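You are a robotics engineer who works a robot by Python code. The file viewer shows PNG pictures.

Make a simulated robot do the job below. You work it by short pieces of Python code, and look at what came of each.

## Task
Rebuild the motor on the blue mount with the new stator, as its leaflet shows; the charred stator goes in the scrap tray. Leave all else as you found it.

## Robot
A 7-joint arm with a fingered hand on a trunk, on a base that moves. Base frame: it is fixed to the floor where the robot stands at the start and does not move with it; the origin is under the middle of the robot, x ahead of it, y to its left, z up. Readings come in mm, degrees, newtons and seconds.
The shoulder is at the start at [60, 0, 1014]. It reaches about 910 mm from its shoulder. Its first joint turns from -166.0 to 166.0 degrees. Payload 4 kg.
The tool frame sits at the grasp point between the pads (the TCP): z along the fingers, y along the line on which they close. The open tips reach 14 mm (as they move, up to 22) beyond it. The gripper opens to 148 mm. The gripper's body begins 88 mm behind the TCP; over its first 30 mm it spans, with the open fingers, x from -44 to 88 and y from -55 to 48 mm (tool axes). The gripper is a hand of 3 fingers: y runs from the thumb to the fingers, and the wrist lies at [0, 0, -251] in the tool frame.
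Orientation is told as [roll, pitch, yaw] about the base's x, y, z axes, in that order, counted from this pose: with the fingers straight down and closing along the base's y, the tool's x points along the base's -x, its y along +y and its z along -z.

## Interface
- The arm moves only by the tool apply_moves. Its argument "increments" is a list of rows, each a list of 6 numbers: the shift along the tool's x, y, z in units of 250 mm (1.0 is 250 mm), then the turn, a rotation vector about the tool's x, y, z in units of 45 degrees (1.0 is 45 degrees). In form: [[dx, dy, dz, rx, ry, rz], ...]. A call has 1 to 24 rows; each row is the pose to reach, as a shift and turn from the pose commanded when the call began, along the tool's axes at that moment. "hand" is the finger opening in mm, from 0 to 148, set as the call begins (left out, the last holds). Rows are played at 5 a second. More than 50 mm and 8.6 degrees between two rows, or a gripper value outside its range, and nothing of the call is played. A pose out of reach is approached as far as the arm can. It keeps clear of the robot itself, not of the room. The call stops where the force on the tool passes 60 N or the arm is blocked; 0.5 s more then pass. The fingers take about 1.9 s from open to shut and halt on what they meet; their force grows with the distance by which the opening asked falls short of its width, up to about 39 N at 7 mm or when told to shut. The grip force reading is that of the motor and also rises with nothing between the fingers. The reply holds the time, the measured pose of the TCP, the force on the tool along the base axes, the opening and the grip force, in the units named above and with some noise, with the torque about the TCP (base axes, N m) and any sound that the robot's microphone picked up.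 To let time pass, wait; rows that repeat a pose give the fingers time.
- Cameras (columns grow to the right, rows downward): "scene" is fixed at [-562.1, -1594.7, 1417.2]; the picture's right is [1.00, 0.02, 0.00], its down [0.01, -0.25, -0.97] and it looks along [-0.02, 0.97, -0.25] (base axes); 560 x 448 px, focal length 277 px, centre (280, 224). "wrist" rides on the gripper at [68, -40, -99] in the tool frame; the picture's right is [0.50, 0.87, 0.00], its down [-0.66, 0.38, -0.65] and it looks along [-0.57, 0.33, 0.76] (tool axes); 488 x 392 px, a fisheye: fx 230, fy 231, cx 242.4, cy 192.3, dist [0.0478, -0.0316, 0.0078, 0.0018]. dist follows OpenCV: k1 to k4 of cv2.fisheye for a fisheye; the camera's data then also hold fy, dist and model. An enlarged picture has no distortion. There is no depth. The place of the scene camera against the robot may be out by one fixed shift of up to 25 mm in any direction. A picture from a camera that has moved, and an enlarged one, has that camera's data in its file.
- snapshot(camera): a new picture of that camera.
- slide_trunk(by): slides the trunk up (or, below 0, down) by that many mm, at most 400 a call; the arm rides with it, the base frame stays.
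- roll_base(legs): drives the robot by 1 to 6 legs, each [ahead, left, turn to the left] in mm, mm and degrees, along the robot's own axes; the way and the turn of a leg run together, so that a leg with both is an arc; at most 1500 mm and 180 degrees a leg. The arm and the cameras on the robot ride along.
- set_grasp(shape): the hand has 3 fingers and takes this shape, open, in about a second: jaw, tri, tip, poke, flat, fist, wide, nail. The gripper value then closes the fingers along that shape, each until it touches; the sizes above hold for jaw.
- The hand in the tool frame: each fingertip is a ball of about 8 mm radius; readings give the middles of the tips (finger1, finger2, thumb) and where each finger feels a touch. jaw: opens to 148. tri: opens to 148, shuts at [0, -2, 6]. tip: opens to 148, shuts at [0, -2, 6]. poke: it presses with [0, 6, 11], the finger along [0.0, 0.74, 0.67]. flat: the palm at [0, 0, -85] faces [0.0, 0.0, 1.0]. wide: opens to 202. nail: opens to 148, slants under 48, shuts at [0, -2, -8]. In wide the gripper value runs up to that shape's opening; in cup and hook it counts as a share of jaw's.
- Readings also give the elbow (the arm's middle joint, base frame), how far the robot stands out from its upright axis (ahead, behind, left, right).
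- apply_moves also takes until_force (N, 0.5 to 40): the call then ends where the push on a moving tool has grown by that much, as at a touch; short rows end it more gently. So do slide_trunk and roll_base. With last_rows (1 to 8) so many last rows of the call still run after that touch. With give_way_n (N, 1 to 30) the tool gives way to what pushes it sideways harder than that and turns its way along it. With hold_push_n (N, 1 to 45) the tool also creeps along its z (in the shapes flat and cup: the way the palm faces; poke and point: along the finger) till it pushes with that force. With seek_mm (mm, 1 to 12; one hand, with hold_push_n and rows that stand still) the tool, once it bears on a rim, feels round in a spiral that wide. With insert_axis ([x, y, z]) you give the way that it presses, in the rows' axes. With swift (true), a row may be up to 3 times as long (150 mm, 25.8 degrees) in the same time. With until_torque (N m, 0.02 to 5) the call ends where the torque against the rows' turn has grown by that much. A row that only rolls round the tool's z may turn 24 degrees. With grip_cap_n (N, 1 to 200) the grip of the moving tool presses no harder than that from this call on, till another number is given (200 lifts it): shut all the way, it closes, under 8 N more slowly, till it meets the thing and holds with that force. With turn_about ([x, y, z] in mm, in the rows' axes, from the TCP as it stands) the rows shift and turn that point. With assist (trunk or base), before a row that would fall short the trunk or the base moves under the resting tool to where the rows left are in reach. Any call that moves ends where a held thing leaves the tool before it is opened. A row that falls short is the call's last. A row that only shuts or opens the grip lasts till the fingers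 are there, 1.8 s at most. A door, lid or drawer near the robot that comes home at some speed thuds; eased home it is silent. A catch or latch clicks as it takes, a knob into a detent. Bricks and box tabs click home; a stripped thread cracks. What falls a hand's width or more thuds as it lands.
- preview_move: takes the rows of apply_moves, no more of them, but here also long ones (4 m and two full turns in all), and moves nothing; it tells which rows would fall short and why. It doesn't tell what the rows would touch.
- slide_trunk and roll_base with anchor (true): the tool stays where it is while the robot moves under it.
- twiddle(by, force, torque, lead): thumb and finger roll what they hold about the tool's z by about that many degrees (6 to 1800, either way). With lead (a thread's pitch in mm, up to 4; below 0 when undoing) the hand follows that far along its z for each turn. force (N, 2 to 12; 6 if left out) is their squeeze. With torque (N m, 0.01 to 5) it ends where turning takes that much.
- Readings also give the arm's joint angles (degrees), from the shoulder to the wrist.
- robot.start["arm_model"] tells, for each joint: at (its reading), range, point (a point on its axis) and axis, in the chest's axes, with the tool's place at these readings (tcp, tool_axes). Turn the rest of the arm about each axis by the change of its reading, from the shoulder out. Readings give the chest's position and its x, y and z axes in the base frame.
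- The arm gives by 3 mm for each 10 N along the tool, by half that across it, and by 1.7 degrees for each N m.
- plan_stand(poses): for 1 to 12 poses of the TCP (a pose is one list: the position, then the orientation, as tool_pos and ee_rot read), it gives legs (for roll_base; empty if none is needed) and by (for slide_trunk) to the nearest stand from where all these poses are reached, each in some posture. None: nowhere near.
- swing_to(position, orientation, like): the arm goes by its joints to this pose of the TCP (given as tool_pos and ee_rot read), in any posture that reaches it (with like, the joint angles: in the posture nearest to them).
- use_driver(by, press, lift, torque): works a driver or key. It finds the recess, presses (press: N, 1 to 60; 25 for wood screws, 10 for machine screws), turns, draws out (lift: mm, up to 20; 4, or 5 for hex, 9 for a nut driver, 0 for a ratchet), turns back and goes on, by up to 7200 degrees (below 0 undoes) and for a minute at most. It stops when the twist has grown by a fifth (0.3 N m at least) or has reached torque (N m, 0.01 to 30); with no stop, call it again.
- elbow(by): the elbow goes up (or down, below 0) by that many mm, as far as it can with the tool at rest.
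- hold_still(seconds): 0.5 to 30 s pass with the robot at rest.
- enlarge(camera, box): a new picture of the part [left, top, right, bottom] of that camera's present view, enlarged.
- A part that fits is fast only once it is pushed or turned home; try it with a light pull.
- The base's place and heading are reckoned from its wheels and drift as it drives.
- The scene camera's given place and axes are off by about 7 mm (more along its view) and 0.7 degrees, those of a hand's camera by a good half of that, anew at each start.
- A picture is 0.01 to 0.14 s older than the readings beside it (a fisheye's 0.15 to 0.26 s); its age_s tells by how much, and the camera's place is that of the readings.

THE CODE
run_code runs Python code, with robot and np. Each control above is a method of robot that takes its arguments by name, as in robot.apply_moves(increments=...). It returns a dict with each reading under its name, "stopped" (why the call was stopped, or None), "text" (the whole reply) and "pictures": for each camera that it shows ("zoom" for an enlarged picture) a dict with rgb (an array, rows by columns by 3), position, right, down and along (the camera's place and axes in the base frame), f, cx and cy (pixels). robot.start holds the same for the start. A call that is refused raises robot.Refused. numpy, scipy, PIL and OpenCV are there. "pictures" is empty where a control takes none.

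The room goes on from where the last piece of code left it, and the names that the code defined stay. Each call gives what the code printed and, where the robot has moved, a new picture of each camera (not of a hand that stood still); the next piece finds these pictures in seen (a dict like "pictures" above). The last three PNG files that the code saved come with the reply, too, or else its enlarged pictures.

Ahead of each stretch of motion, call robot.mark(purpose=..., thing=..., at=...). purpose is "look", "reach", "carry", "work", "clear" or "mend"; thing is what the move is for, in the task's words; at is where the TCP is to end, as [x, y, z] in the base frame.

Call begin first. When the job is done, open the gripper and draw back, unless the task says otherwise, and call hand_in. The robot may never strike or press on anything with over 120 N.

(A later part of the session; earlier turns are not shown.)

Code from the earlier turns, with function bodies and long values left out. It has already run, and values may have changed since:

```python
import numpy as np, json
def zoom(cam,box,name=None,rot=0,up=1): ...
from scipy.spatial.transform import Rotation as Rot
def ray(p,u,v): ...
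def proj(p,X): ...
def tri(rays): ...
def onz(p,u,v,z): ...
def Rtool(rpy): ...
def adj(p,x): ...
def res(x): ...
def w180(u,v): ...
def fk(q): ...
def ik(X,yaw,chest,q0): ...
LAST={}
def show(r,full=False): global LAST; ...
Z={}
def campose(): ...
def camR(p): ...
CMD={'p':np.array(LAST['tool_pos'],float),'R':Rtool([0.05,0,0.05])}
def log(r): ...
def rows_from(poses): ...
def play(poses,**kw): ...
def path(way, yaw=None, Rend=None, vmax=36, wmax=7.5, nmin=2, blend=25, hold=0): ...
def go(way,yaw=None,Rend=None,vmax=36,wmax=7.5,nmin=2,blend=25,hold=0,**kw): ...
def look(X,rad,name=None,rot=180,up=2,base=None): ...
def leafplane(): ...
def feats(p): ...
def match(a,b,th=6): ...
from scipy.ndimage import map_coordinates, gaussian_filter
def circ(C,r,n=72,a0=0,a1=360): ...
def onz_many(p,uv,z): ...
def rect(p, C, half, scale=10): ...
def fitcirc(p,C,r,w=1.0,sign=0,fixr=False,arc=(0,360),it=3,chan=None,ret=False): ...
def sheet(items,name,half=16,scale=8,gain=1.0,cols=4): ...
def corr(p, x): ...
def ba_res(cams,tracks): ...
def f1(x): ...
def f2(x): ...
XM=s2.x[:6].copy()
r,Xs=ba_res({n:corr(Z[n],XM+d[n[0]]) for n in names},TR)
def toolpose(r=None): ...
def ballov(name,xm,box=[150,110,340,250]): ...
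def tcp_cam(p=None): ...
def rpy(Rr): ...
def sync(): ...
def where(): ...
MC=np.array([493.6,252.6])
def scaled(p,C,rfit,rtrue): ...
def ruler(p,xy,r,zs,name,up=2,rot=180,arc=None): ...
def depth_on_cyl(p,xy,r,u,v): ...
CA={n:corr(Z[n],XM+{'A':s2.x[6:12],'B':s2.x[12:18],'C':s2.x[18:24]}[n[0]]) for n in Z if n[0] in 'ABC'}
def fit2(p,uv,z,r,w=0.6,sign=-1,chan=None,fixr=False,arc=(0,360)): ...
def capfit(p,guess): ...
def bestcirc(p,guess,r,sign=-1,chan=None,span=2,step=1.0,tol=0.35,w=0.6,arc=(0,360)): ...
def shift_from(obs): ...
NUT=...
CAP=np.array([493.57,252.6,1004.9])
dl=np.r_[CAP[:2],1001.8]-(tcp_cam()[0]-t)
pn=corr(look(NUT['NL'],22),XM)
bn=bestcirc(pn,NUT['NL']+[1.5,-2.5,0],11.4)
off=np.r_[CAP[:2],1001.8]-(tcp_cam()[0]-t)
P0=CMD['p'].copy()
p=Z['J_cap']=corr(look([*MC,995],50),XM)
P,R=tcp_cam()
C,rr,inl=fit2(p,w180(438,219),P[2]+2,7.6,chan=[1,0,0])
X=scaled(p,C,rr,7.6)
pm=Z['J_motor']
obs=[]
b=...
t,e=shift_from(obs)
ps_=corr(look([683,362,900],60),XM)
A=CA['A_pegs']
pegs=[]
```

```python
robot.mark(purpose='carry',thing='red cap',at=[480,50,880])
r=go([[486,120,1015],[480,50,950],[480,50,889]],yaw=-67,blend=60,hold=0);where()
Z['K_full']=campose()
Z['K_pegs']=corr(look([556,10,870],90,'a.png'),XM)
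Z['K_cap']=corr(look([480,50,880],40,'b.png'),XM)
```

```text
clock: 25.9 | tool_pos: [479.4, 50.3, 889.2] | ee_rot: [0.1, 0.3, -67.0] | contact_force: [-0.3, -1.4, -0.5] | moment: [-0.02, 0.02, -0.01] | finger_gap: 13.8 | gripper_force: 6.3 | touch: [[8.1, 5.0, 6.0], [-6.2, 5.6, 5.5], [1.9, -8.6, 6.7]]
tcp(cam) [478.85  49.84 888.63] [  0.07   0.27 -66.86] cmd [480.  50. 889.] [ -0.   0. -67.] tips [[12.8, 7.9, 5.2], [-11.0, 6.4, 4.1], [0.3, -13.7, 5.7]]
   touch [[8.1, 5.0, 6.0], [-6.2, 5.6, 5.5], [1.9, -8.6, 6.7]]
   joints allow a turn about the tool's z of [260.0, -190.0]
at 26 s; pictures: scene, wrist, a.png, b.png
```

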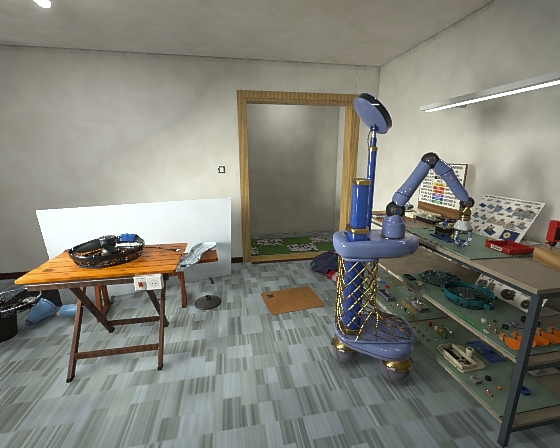

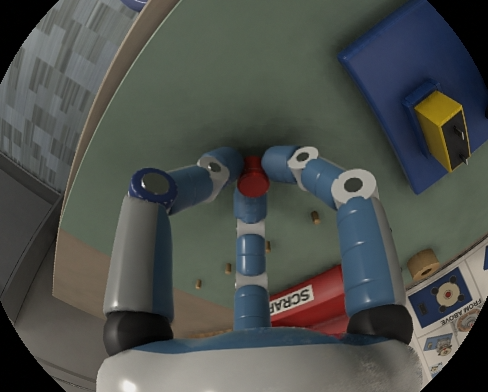

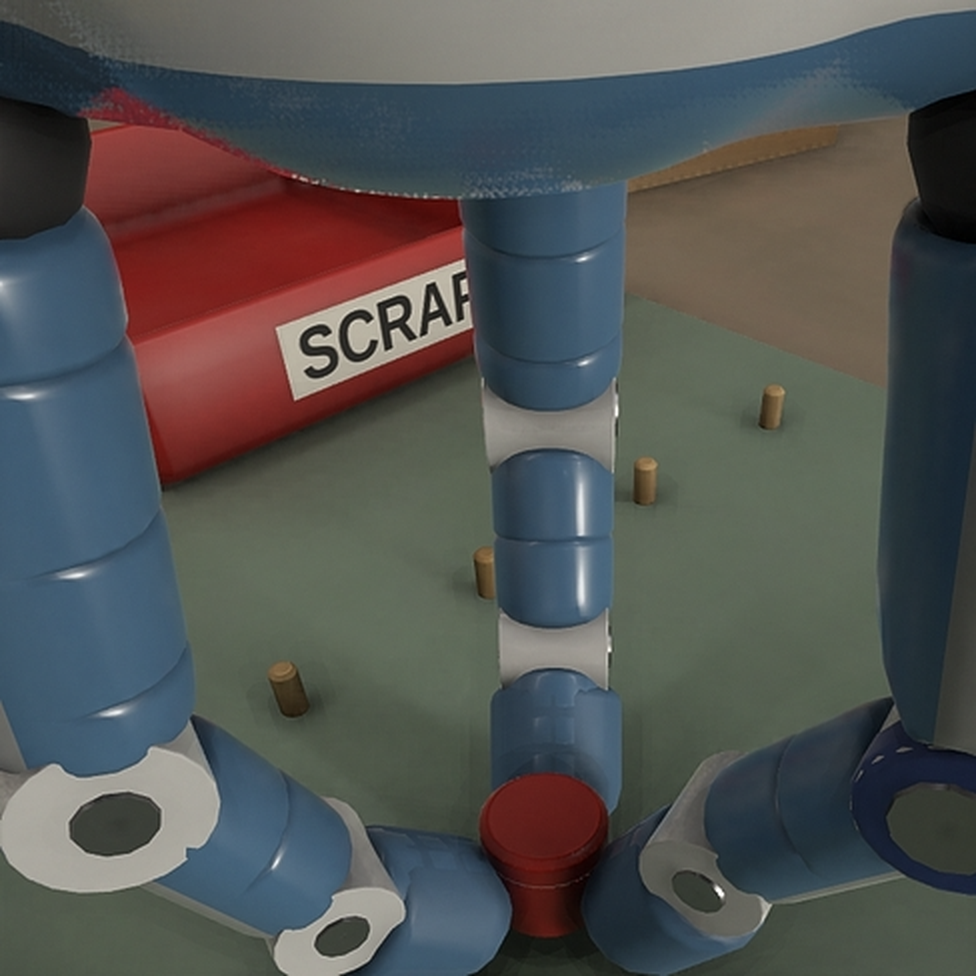

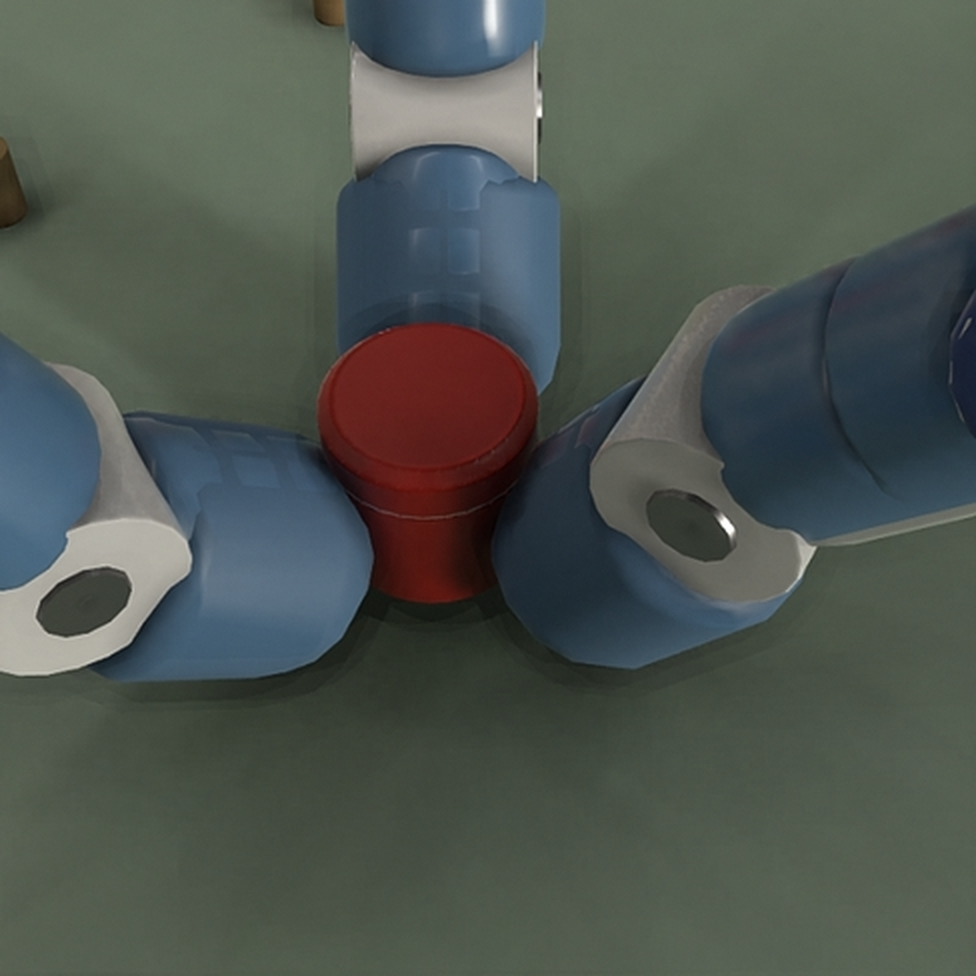

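```python
K=Z['K_pegs'];PEG=[]
for i,(uv,ra) in enumerate(zip([(283,668),(485,552),(646,462),(774,390)],pegs)):
    X,e=tri([ray(K,*w180(*uv)),ra]);print(X,e);PEG.append(X)
    Z['K_peg%d'%i]=corr(look(X-[0,0,5],14),XM)
sheet([('peg%d'%i,Z['K_peg%d'%i],PEG[i],[1.8,2.6]) for i in range(4)],'a.png',half=8,scale=16)
print('peg1 base',depth_on_cyl(K,PEG[0][:2],2.6,*w180(297,716)))
P0=CMD['p'].copy()
r=play([(P0-[0,0,z],CMD['R']) for z in (3,5.5,7,8.5,10,11.5,13,14.5)],until_force=2.5);where();print(r['text'])
```

```text
[545.82  62.56 877.56] [0.44, 0.44]
[553.85  14.07 877.18] [0.19, 0.19]
[561.77 -35.19 876.48] [0.08, 0.08]
[570.24 -84.7  875.59] [0.08, 0.08]
peg1 base [543.32  63.24 867.62]
clock: 27.3 | tool_pos: [479.4, 49.9, 883.6] | ee_rot: [0.0, 0.3, -67.0] | contact_force: [-0.3, 0.1, 1.0] | moment: [0.0, -0.01, 0.02] | finger_gap: 14.2 | gripper_force: 7.7 | touch: [[8.1, 5.7, 4.7], [-6.3, 4.9, 6.1], [0.5, -9.2, 6.7]] | stopped in row 4: the force on the tool changed by as much as was asked; the commanded pose now lies on the row's line, as far along as the tool got
STOPPED stopped in row 4: the force on the tool changed by as much as was asked; the commanded pose now lies on the row's line, as far along as the tool got
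tcp(cam) [479.15  50.9  883.56] [  0.08   0.17 -66.85] cmd [480.   50.  874.5] [ -0.   0. -67.] tips [[12.8, 7.9, 5.2], [-11.0, 6.4, 4.1], [-0.1, -13.9, 4.5]]
   touch [[8.1, 5.7, 4.7], [-6.3, 4.9, 6.1], [0.5, -9.2, 6.7]]
   joints allow a turn about the tool's z of [260.0, -190.0]
   stopped in row 4 the force on the tool changed by as much as was asked; the commanded pose now lies on the row's line, as far along as the tool got
clock: 27.3
tool_pos: [479.4, 49.9, 883.6]
ee_rot: [0.0, 0.3, -67.0]
contact_force: [-0.3, 0.1, 1.0]
moment: [0.0, -0.01, 0.02]
finger_gap: 14.2
gripper_force: 7.7
shape: tip
fingertips: [[12.8, 7.9, 5.2], [-11.0, 6.4, 4.1], [-0.1, -13.9, 4.5]]
touch: [[8.1, 5.7, 4.7], [-6.3, 4.9, 6.1], [0.5, -9.2, 6.7]]
joint angles: [3.2, 24.1, -8.6, 120.5, 6.5, 35.9, -39.2]
elbow: [266.8, 106.6, 1378.9]
joints allow a turn about the tool's z of: [260.0, -190.0]
trunk travel left (down, up): [-518.0, 72.0]
robot x, y, heading: [36.0, 116.8, 0.4]
stands out: [495.0, 328.0, 337.0, 301.0]
chest position: [39.0, 117.2, 1083.2]
chest axes: [[1.0, 0.0027, 0.0], [-0.0027, 1.0, 0.0], [0.0, 0.0, 1.0]]
stopped in row 4: the force on the tool changed by as much as was asked; the commanded pose now lies on the row's line, as far along as the tool got
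at 27 s; pictures: scene, wrist, a.png
```

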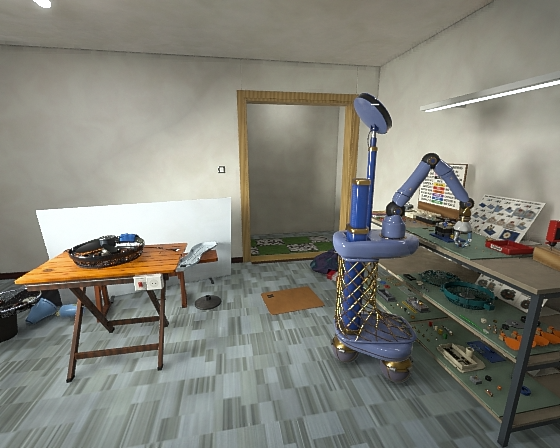

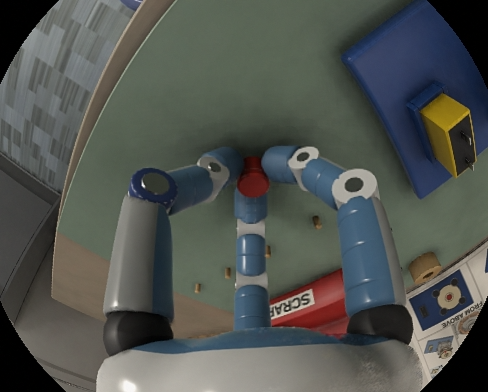

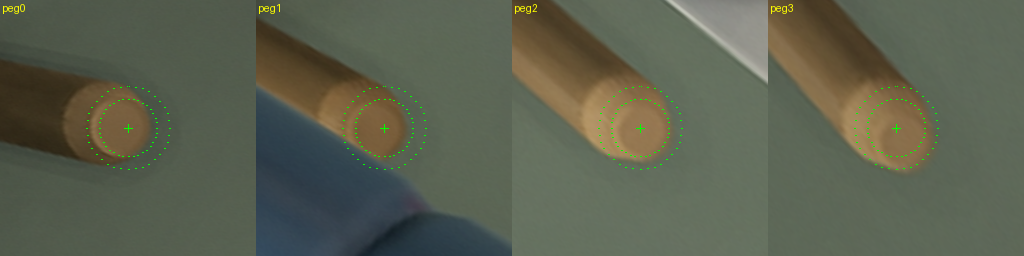

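```python
def play(poses,**kw):
    start=(CMD['p'].copy(),CMD['R'].copy())
    r=robot.apply_moves(increments=rows_from(poses),**kw)
    CMD['p']=np.array(poses[-1][0],float);CMD['R']=poses[-1][1]
    if r['stopped']:
        Pm=(np.array(r['tool_pos'])+tcp_cam(r['pictures'].get('wrist'))[0])/2
        best=None;seq=[start]+list(poses)
        for (a,Ra),(b,Rb) in zip(seq[:-1],seq[1:]):
            a=np.array(a,float);b=np.array(b,float);L=(b-a)@(b-a)
            u=np.clip((Pm-a)@(b-a)/L,0,1) if L>1e-9 else 0
            X=a+u*(b-a);dd=np.linalg.norm(X-Pm)
            if best is None or dd<best[0]: best=(dd,X,Ra@Rot.from_rotvec(u*Rot.from_matrix(Ra.T@Rb).as_rotvec()).as_matrix())
        CMD['p'],CMD['R']=best[1],best[2]
    show(r);log(r)
    return r
def where():
    P,R=tcp_cam();print('   tcp(cam)',P,rpy(R),'cmd',CMD['p'],rpy(CMD['R']),'tips',LAST['fingertips'])
CMD['p']=np.array([480,50,883.6])
robot.mark(purpose='clear',thing='red cap',at=[480,50,900])
r=play([(CMD['p'],CMD['R'])]*2,hand=36);where()
Z['L_cap']=corr(look([480,50,878],35,'a.png'),XM)
MOFF=np.array([1.0,-1.5,0])
robot.mark(purpose='reach',thing='nut (far right)',at=[533,223,976])
r=go([[480,50,960],[515,150,1015],[*(NUT['FR']+MOFF)[:2],1015],[*(NUT['FR']+MOFF)[:2],1000]],yaw=-67,blend=[50,50,12],hold=1);where()
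Z['M_motor']=corr(look([*NUT['FR'][:2],965],60,'b.png'),XM)
```

```text
clock: 29.0 | tool_pos: [479.5, 49.9, 883.5] | ee_rot: [0.1, 0.3, -67.0] | contact_force: [0.3, -0.2, -0.1] | mean force: [-0.23, -0.29, 0.97] | moment: [0.0, -0.01, 0.0] | finger_gap: 35.2 | gripper_force: 0.0
   tcp(cam) [479.18  50.94 883.36] [  0.1    0.18 -66.84] cmd [480.   50.  883.6] [ -0.   0. -67.] tips [[12.8, 8.5, 1.2], [-12.2, 6.7, 1.4], [0.3, -21.4, 1.2]]
clock: 31.7 | tool_pos: [532.9, 222.8, 999.5] | ee_rot: [0.0, 0.3, -66.9] | contact_force: [0.5, -0.7, -0.2] | moment: [0.0, 0.02, 0.01] | finger_gap: 36.2 | gripper_force: 0.0
   tcp(cam) [ 532.33  221.93 1001.42] [  0.04   0.26 -66.84] cmd [ 533.3  222.6 1000. ] [ -0.   0. -67.] tips [[22.4, 12.6, 5.8], [-23.0, 12.8, 6.0], [-0.2, -26.3, 6.3]]
at 32 s; pictures: scene, wrist, a.png, b.png
```

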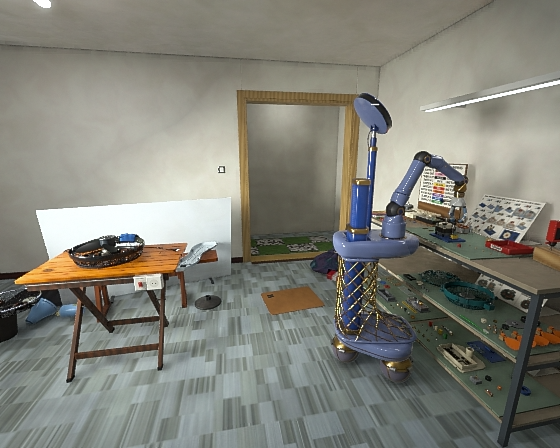

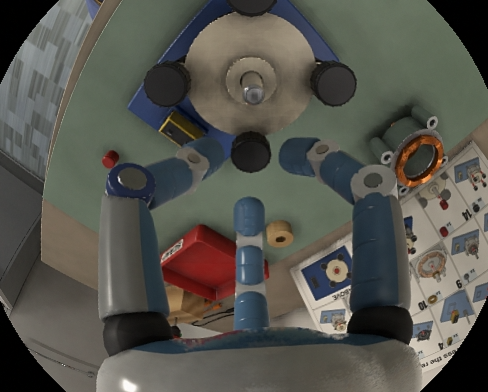

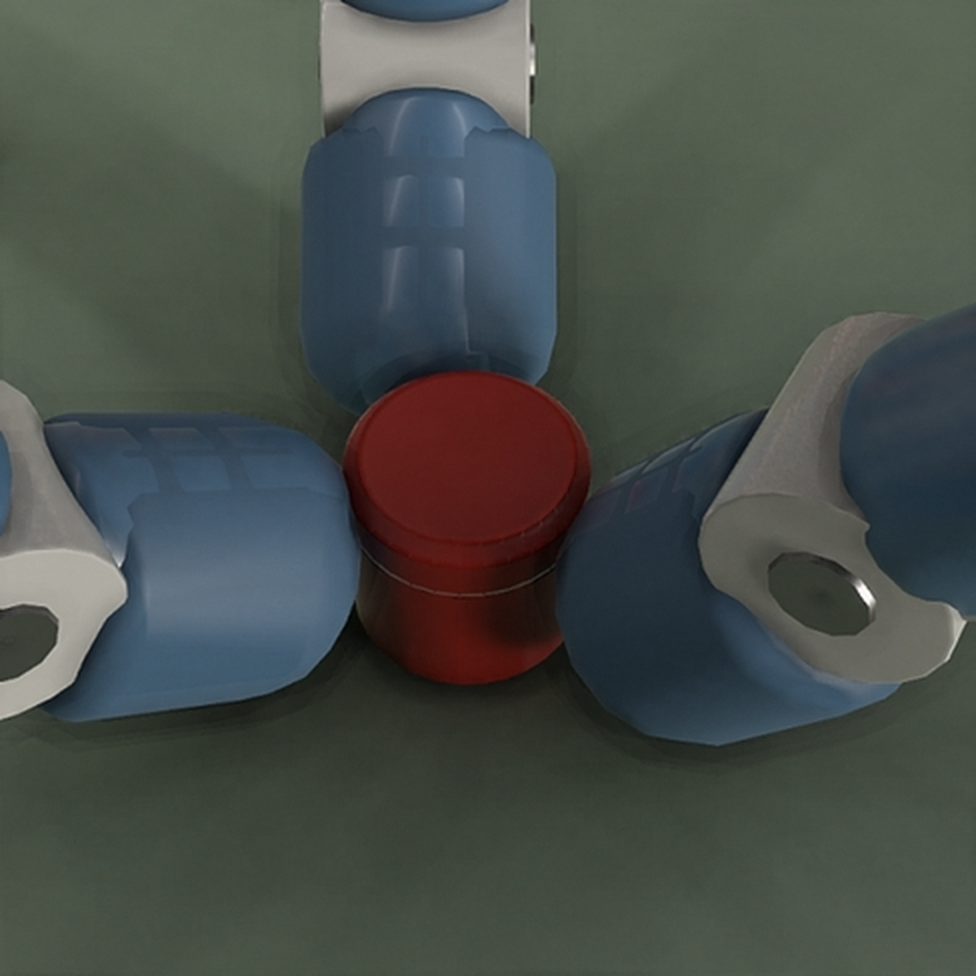

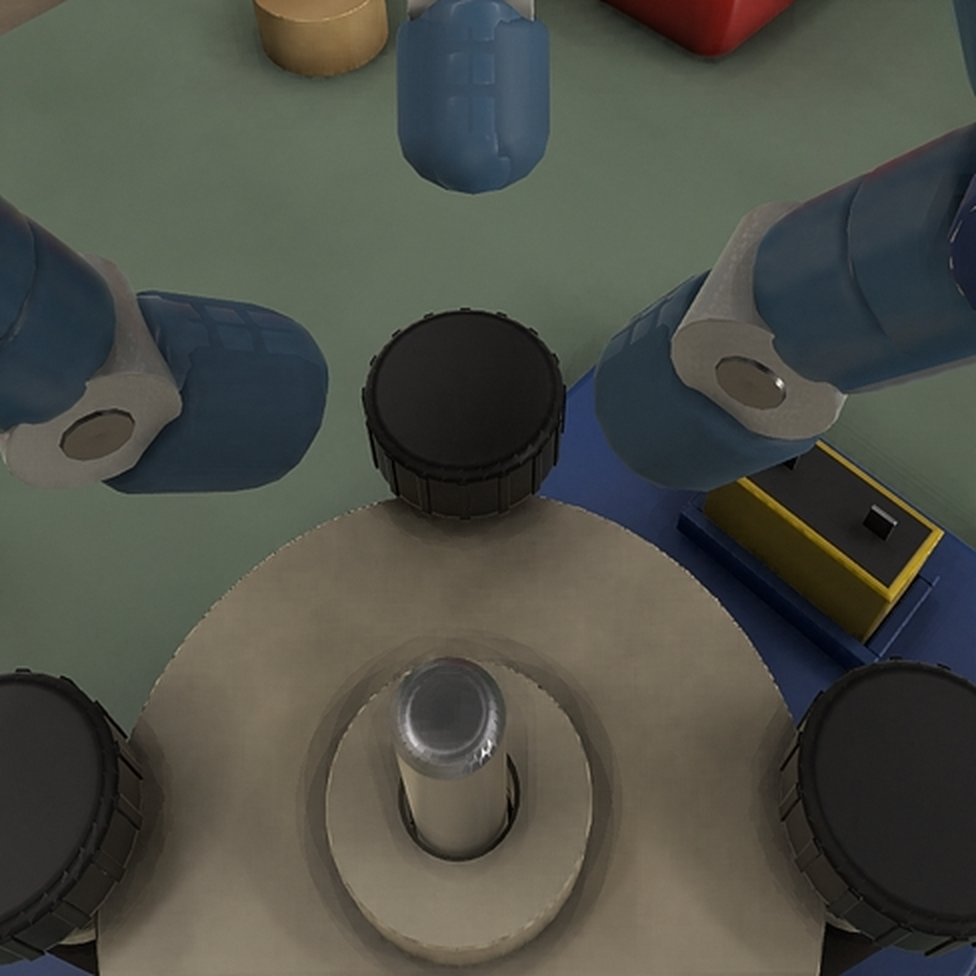

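```python
pc=corr(look([480,50,878],25,'a.png'),XM)
b=bestcirc(pc,[480,50,884.5],7.55,chan=[1,0,0],span=4,step=1);print('cap',b)
def locnuts(keys,guess=None,span=1.0):
    obs=[]
    for k in keys:
        g=NUT[k]+(MOFF if guess is None else guess)
        pm=corr(look(g,19),XM);b=bestcirc(pm,g,11.42,span=span)
        print('  ',k,b)
        if b and b[2]>0.45: obs.append((pm,b[0],NUT[k]))
    return obs
obs=locnuts(['FR','NR','FL']);t,e=shift_from(obs);print(t,e)
print('tcp in motor frame',tcp_cam()[0]-t,'cmd',CMD['p'])
Z['M_stator']=corr(look([683,362,895],65,'b.png'),XM)
Z['M_ring']=corr(look([714,135,880],30,'c.png'),XM)
```

```text
cap (array([477.31,  51.05, 884.5 ]), np.float64(7.642037163561306), np.float64(0.6555555555555556))
   FR (array([532.72, 222.4 , 974.3 ]), np.float64(11.32479783440895), np.float64(0.8444444444444444))
   NR (array([465.27, 212.15, 974.3 ]), np.float64(11.443312771945578), np.float64(0.6777777777777778))
   FL (array([522.56, 289.85, 974.3 ]), np.float64(11.227659141823496), np.float64(0.9777777777777777))
[ 0.21 -1.58  0.49] [0.06, 0.03, 0.08]
tcp in motor frame [ 532.12  223.51 1000.93] cmd [ 533.3  222.6 1000. ]
at 32 s; pictures: a.png, b.png, c.png
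```

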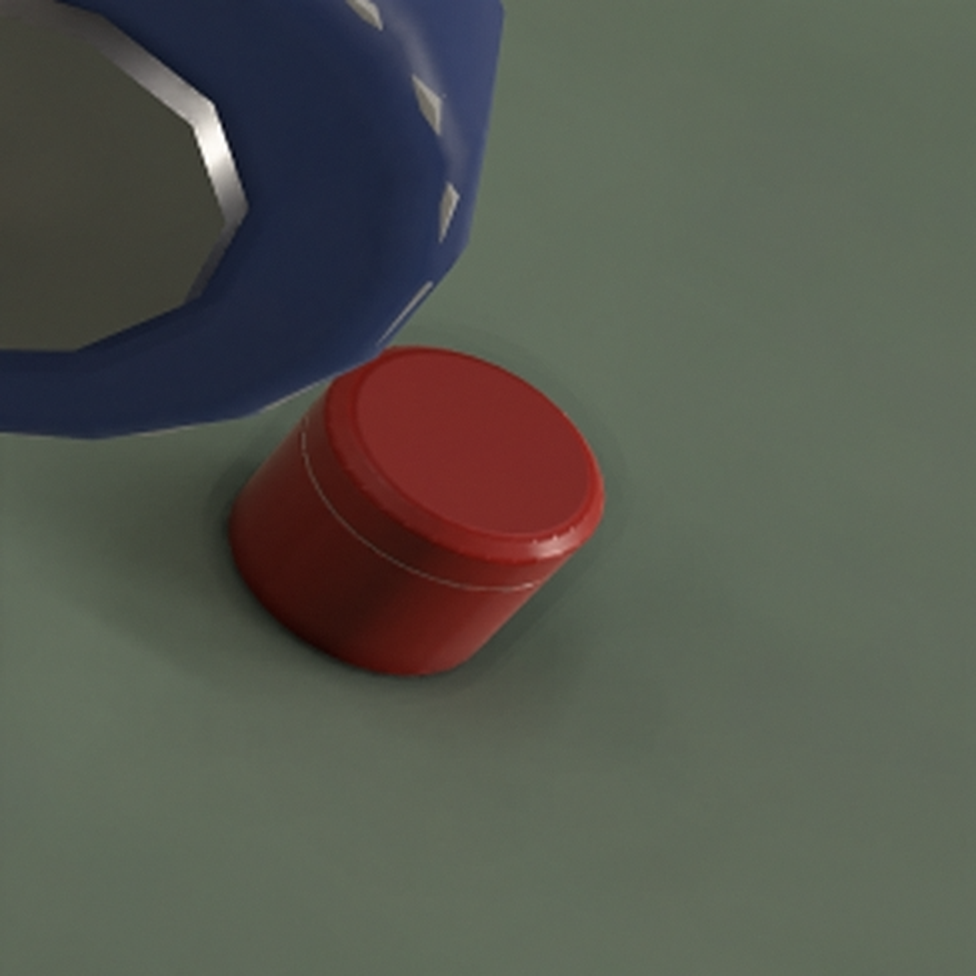

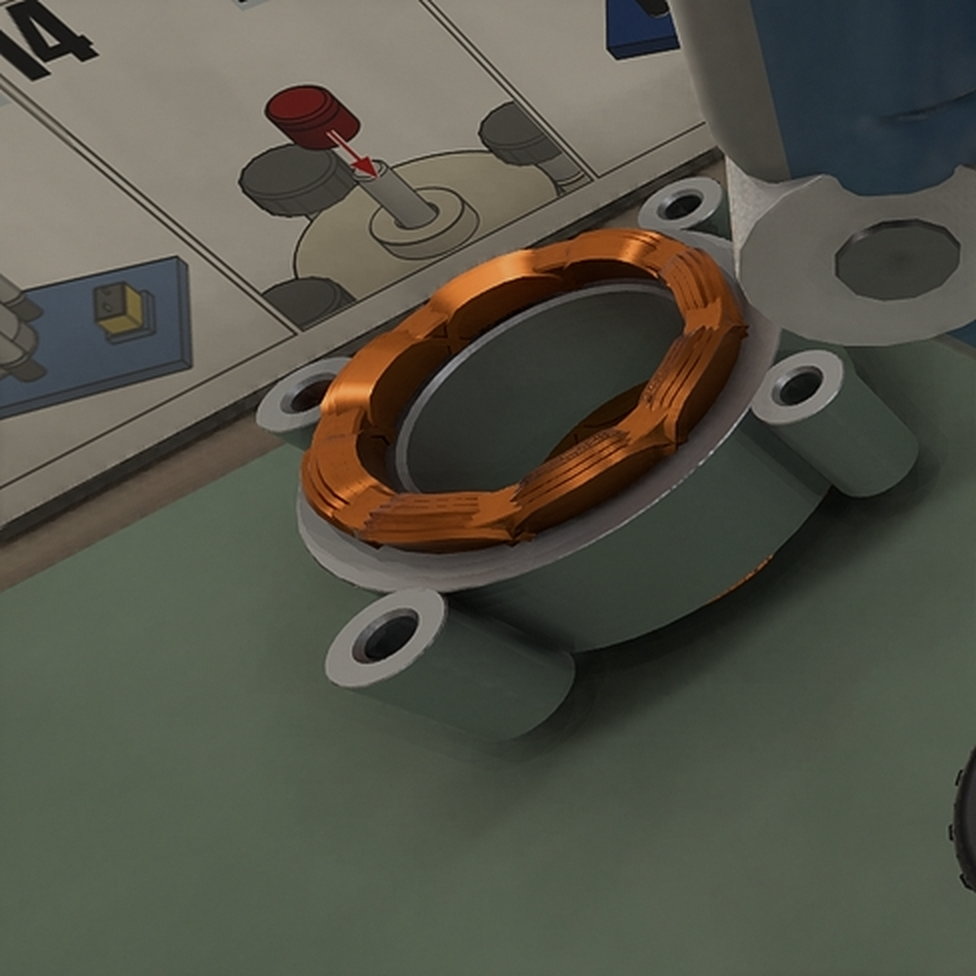

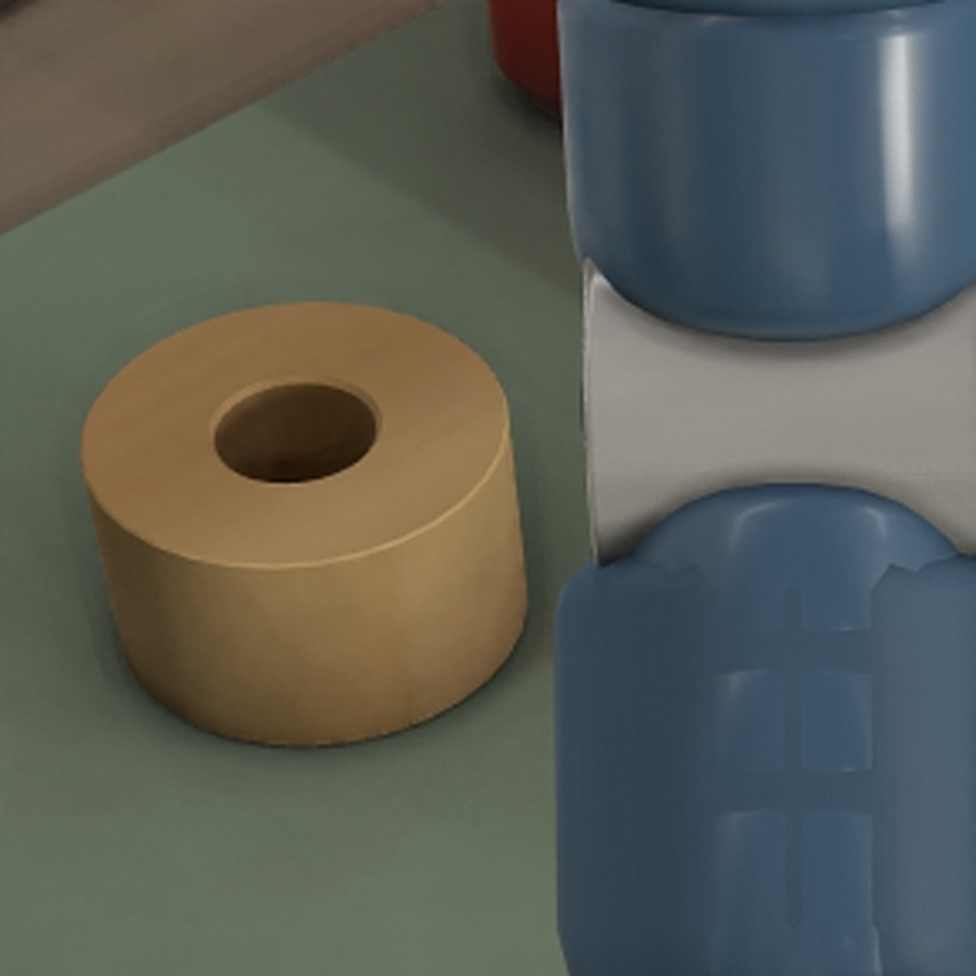

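```python
dl=np.r_[NUT['FR'][:2],977.0]-(tcp_cam()[0]-t)
r=go(CMD['p']+dl,vmax=10,hand=32,hold=1);where()
MOFF=t*[1,1,0]
obs=locnuts(['FR','NR','FL'],span=0);t,e=shift_from(obs);print(t,e,'tcp in motor frame',tcp_cam()[0]-t)
look(NUT['FR'],40,'a.png')
robot.mark(purpose='work',thing='nut (far right)',at=list(map(float,CMD['p'])))
r=show(robot.twiddle(by=-90,force=8,lead=-1.0),True);log(r);where()
look(NUT['FR'],40,'b.png')
p=zoom('scene',[436,200,474,238],'c.png',0,2)
```

```text
clock: 32.7 | tool_pos: [531.5, 222.0, 978.9] | ee_rot: [0.0, 0.3, -67.0] | contact_force: [-1.2, -1.1, 5.2] | moment: [-0.05, 0.11, 0.07] | finger_gap: 33.4 | gripper_force: 0.0
   tcp(cam) [532.8  222.33 978.72] [ -0.12   0.34 -66.86] cmd [533.48 223.19 976.07] [ -0.   0. -67.] tips [[19.7, 12.1, 4.4], [-19.7, 11.9, 5.7], [-0.3, -24.8, 5.3]]
   FR (array([533.3 , 221.98, 974.3 ]), np.float64(11.612663303772196), np.float64(0.6555555555555556))
   NR (array([465.52, 211.79, 974.3 ]), np.float64(11.477395752130054), np.float64(0.6777777777777778))
   FL (array([522.89, 289.55, 974.3 ]), np.float64(11.509577823061921), np.float64(0.7333333333333333))
[ 0.51 -1.88  0.63] [0.09, 0.08, 0.07] tcp in motor frame [532.25 224.24 978.15]
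clock: 43.2
tool_pos: [530.6, 222.3, 986.9]
ee_rot: [0.2, 0.0, 22.9]
contact_force: [0.1, 0.6, 0.8]
mean force: [-0.07, 0.85, 0.37]
moment: [0.01, 0.02, -0.01]
finger_gap: 27.4
gripper_force: 0.1
shape: tip
fingertips: [[18.6, 9.6, 5.7], [-19.1, 11.2, 6.0], [0.0, -20.2, 5.8]]
joint angles: [1.6, 21.7, 18.5, 102.2, -7.8, 57.4, -92.9]
elbow: [256.5, 125.9, 1385.4]
trunk travel left (down, up): [-518.0, 72.0]
robot x, y, heading: [36.0, 116.8, 0.4]
stands out: [545.0, 328.0, 337.0, 301.0]
chest position: [38.3, 119.4, 1082.0]
chest axes: [[1.0, 0.0027, -0.0001], [-0.0027, 1.0, -0.0001], [0.0001, 0.0001, 1.0]]
fingers rolled: -90.0
strokes: 2
   tcp(cam) [530.81 222.5  988.42] [ 0.25 -0.04 22.97] cmd [533.48 223.19 976.07] [ -0.   0. -67.] tips [[18.6, 9.6, 5.7], [-19.1, 11.2, 6.0], [0.0, -20.2, 5.8]]
at 43 s; pictures: scene, wrist, a.png, b.png, c.png
```

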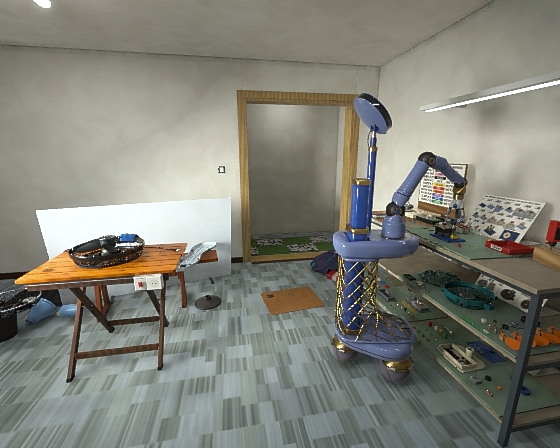

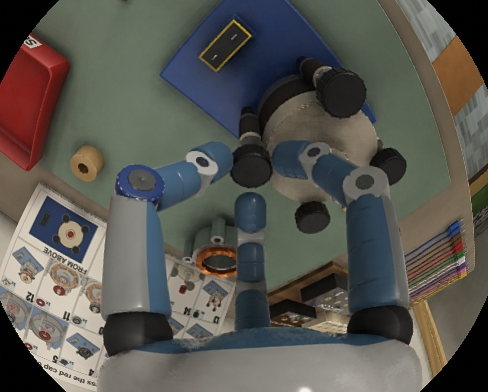

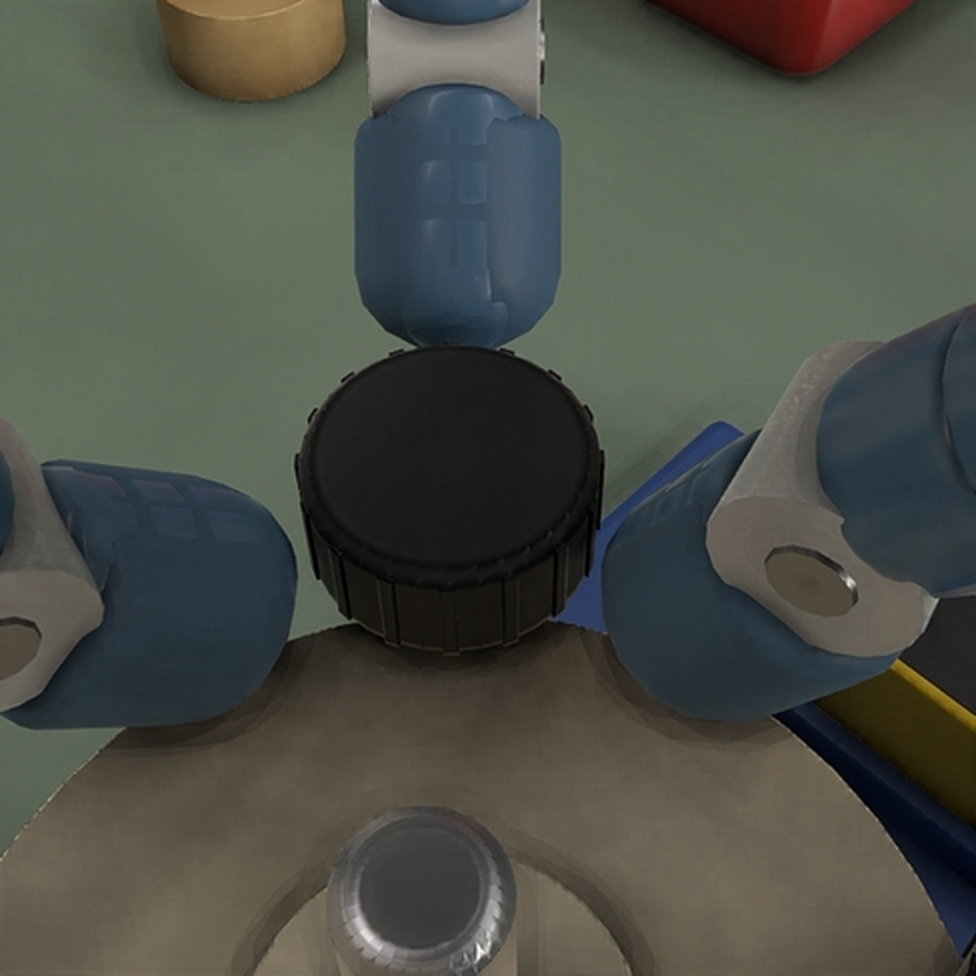

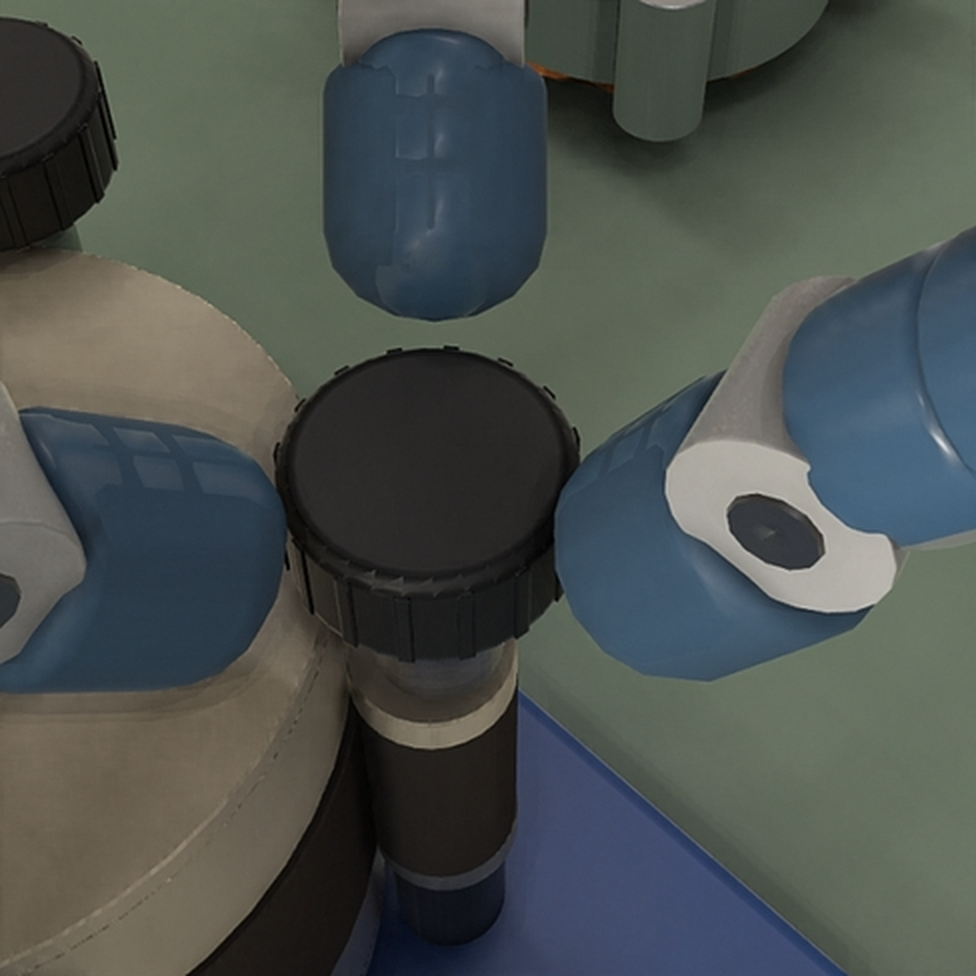

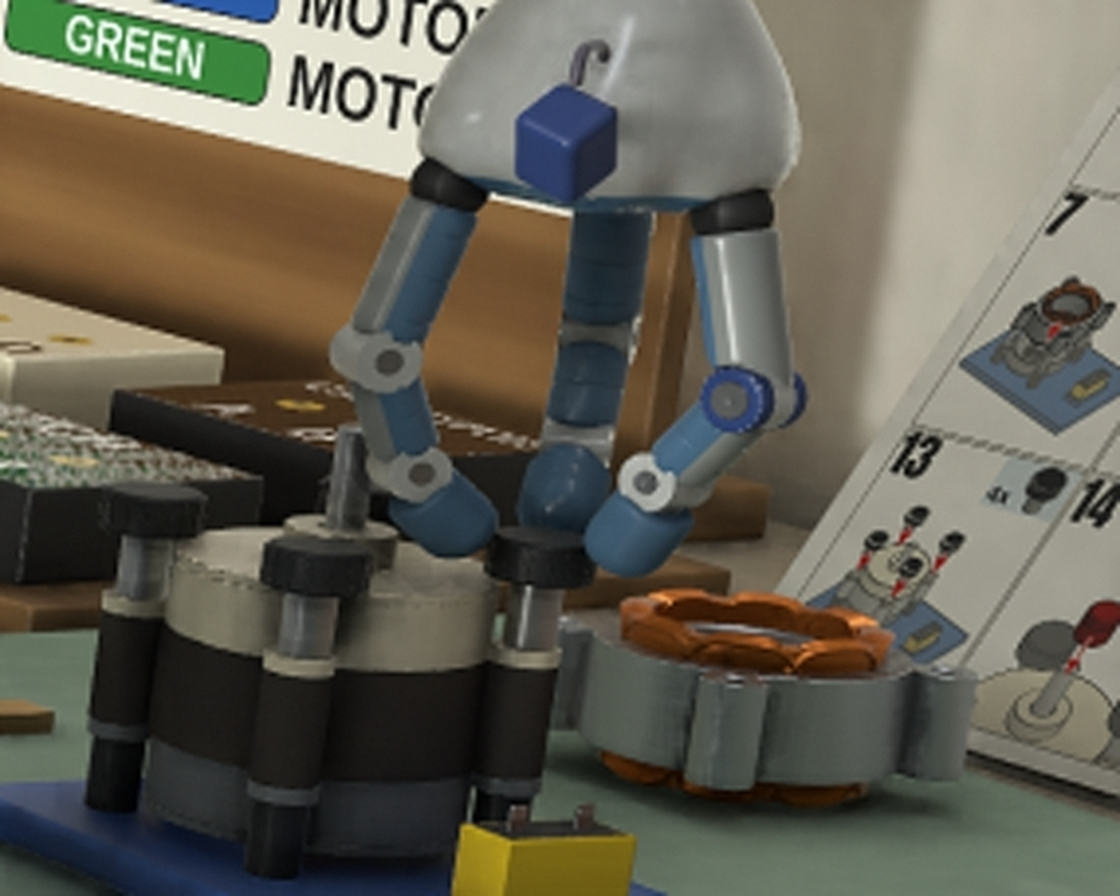

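```python
obs=locnuts(['NR','FL','NL'],span=1);t,e=shift_from(obs);print(t,e,'tcp in motor frame',tcp_cam()[0]-t)
def nutheight(k,t,zg=0,name=None,span=1):
    g=NUT[k]+t+[0,0,zg];pm=corr(look(g,19,name),XM);b=bestcirc(pm,g,11.42,span=span)
    o=pm['position'];d=b[0]-o;u=((NUT[k]+t)[:2]-o[:2])@d[:2]/(d[:2]@d[:2]);X=o+u*d
    return X-t-NUT[k],b[1],b[2]
print('FR',nutheight('FR',t))
Z['N_motor']=pn=corr(look([*MC,950],75,'a.png'),XM)
pm=Z['M_motor'];tM=np.array([0.21,-1.58,0.49])
for p_,t_,nm in [(pm,tM,'M'),(CA['A_motor'],np.zeros(3),'A'),(CA['C_motor'],np.zeros(3),'C'),(CA['B_motor'],np.zeros(3),'B'),(pn,t,'N')]:
    print(nm,[ (z,)+tuple(np.round(np.r_[fitcirc(p_,np.r_[MC,z]+t_,39.3,w=1.2,sign=0)[0][:2]-t_[:2]-MC,fitcirc(p_,np.r_[MC,z]+t_,39.3,w=1.2,sign=0)[1:]],2)) for z in (961,962.5)])
sheet([(nm,p_,np.r_[MC,962]+t_,[39.3]) for p_,t_,nm in [(pm,tM,'M'),(CA['A_motor'],np.zeros(3),'A'),(CA['C_motor'],np.zeros(3),'C'),(pn,t,'N')]],'b.png',half=45,scale=6,cols=2)
```

```text
NR (array([464.37, 211.13, 974.3 ]), np.float64(11.520551635374156), np.float64(0.4666666666666667))
   FL (array([521.97, 288.56, 974.3 ]), np.float64(11.460174216169214), np.float64(0.42222222222222217))
   NL (array([453.88, 280.8 , 974.3 ]), np.float64(11.563461473599824), np.float64(0.32222222222222224))
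[ 20.54 -51.79 100.  ] [0.0] tcp in motor frame [510.28 274.3  888.42]
FR (array([ 0.21, -0.89, -0.01]), np.float64(11.01861976296167), np.float64(0.28888888888888886))
M [(961, np.float64(0.65), np.float64(-0.41), np.float64(39.63), np.float64(0.44)), (962.5, np.float64(0.35), np.float64(-0.27), np.float64(39.2), np.float64(0.39))]
A [(961, np.float64(-0.37), np.float64(-0.37), np.float64(39.95), np.float64(0.46)), (962.5, np.float64(-1.26), np.float64(-1.75), np.float64(39.75), np.float64(0.46))]
C [(961, np.float64(-0.17), np.float64(0.31), np.float64(39.72), np.float64(0.42)), (962.5, np.float64(-0.77), np.float64(0.74), np.float64(39.37), np.float64(0.42))]
B [(961, np.float64(-0.32), np.float64(-0.13), np.float64(39.83), np.float64(0.3)), (962.5, np.float64(-1.15), np.float64(-0.73), np.float64(39.57), np.float64(0.31))]
N [(961, np.float64(-0.37), np.float64(-0.14), np.float64(39.34), np.float64(0.21)), (962.5, np.float64(-0.58), np.float64(0.36), np.float64(39.29), np.float64(0.22))]
at 43 s; pictures: a.png, b.png
```

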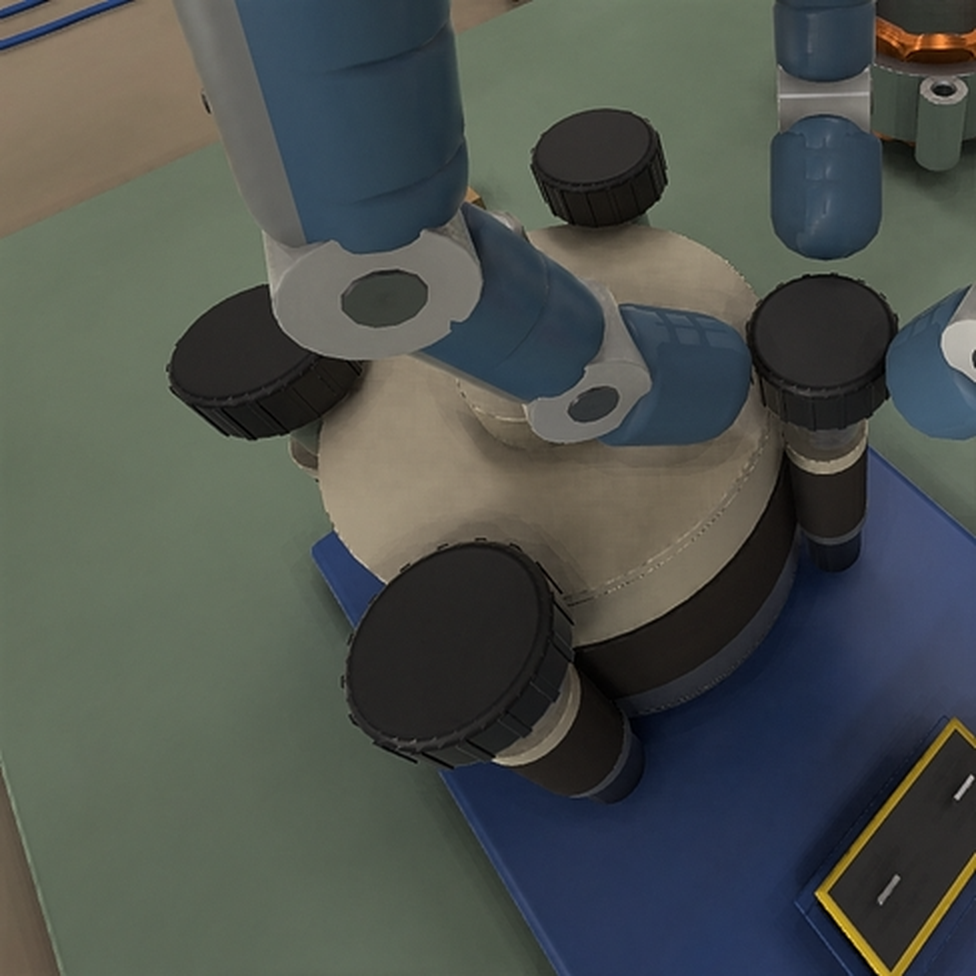

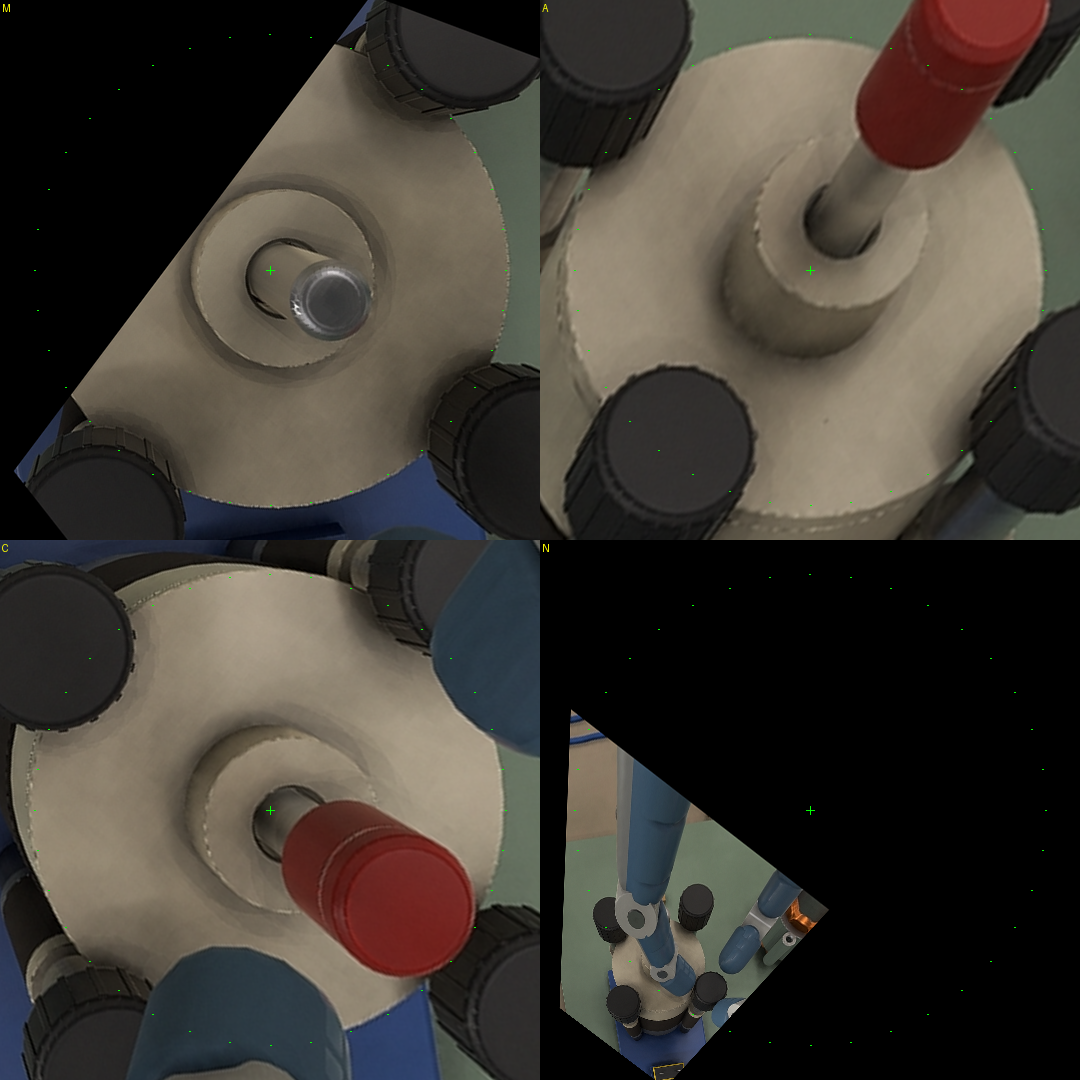

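```python
import datetime;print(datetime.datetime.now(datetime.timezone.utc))
from scipy.optimize import minimize
def ringfit(p,guess,r,sign=-1,span=2.0,rtol=0.3,chan=None,dr=0.25,arc=(0,360),clip=0.12,sm=0.8):
    im=p['rgb'].astype(float);im=im.mean(2) if chan is None else im@np.array(chan,float)
    im=gaussian_filter(np.log(np.maximum(im,0)+4),sm)
    a=np.radians(np.linspace(arc[0],arc[1],120,endpoint=False));U=np.stack([np.cos(a),np.sin(a),0*a],1);z=guess[2]
    def S(X):
        uv=proj(p,X)-0.5;return map_coordinates(im,[uv[...,1],uv[...,0]],order=1,mode='nearest')
    def score(x):
        x=np.atleast_2d(x);C=np.c_[x[:,:2],np.full(len(x),z)][:,None,:];rr=x[:,2][:,None,None]
        g=S(C+(rr+dr)*U)-S(C+(rr-dr)*U);g=np.abs(g) if sign==0 else sign*g
        return np.tanh(g/clip).mean(1)
    g=np.arange(-span,span+1e-6,0.2)
    G=np.array([[guess[0]+i,guess[1]+j,r+k] for i in g for j in g for k in (-rtol,-rtol/2,0,rtol/2,rtol)])
    sc=score(G);x0=G[sc.argmax()]
    o=minimize(lambda x:-score(x)[0]+max(0,abs(x[2]-r)-rtol)**2*20,x0,method='Nelder-Mead',options=dict(xatol=0.005,fatol=1e-5,initial_simplex=x0+np.r_[np.zeros((1,3)),np.eye(3)*0.1]))
    return np.array([o.x[0],o.x[1],z]),round(o.x[2],3),round(-o.fun,2)
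def locnuts(keys,guess=None,span=2.0,name=None,minsc=0.3):
    obs=[];items=[]
    for k in keys:
        g=NUT[k]+(MOFF if guess is None else guess)
        pm=corr(look(g,20),XM);b=ringfit(pm,g,11.42,span=span)
        print('  ',k,b);items.append((k,pm,b[0],b[1]))
        if b[2]>minsc: obs.append((pm,b[0],NUT[k]))
    if name: sheet(items,name,half=15,scale=9,gain=2)
    return obs
obs=locnuts(['NR','FL','NL','FR'],name='a.png');t,e=shift_from(obs[:3]);print(t,e,'tcp in motor frame',tcp_cam()[0]-t)
def height_of(o_,t):
    pm,C,X=o_;o=pm['position'];d=C-o;u=((X+t)[:2]-o[:2])@d[:2]/(d[:2]@d[:2]);return o+u*d-t-X
print('FR',height_of(obs[3],t))
pf=corr(zoom('wrist',[100,125,400,300],'b.png',180,2),XM)
```

```text
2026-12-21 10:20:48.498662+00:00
   NR (array([463.98, 214.6 , 974.3 ]), np.float64(11.545), np.float64(0.86))
   FL (array([521.05, 290.6 , 974.3 ]), np.float64(11.722), np.float64(0.38))
   NL (array([453.9 , 279.85, 974.3 ]), np.float64(11.119), np.float64(0.3))
   FR (array([532.08, 225.02, 974.3 ]), np.float64(11.436), np.float64(0.99))
[-0.73  0.56 -0.24] [0.46, 0.66, 0.65] tcp in motor frame [531.54 221.94 988.66]
Traceback (most recent call last):
  File "code36", line 31, in <module>
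    print('FR',height_of(obs[3],t))
                         ~~~^^^
IndexError: list index out of range
at 43 s; pictures: a.png
```

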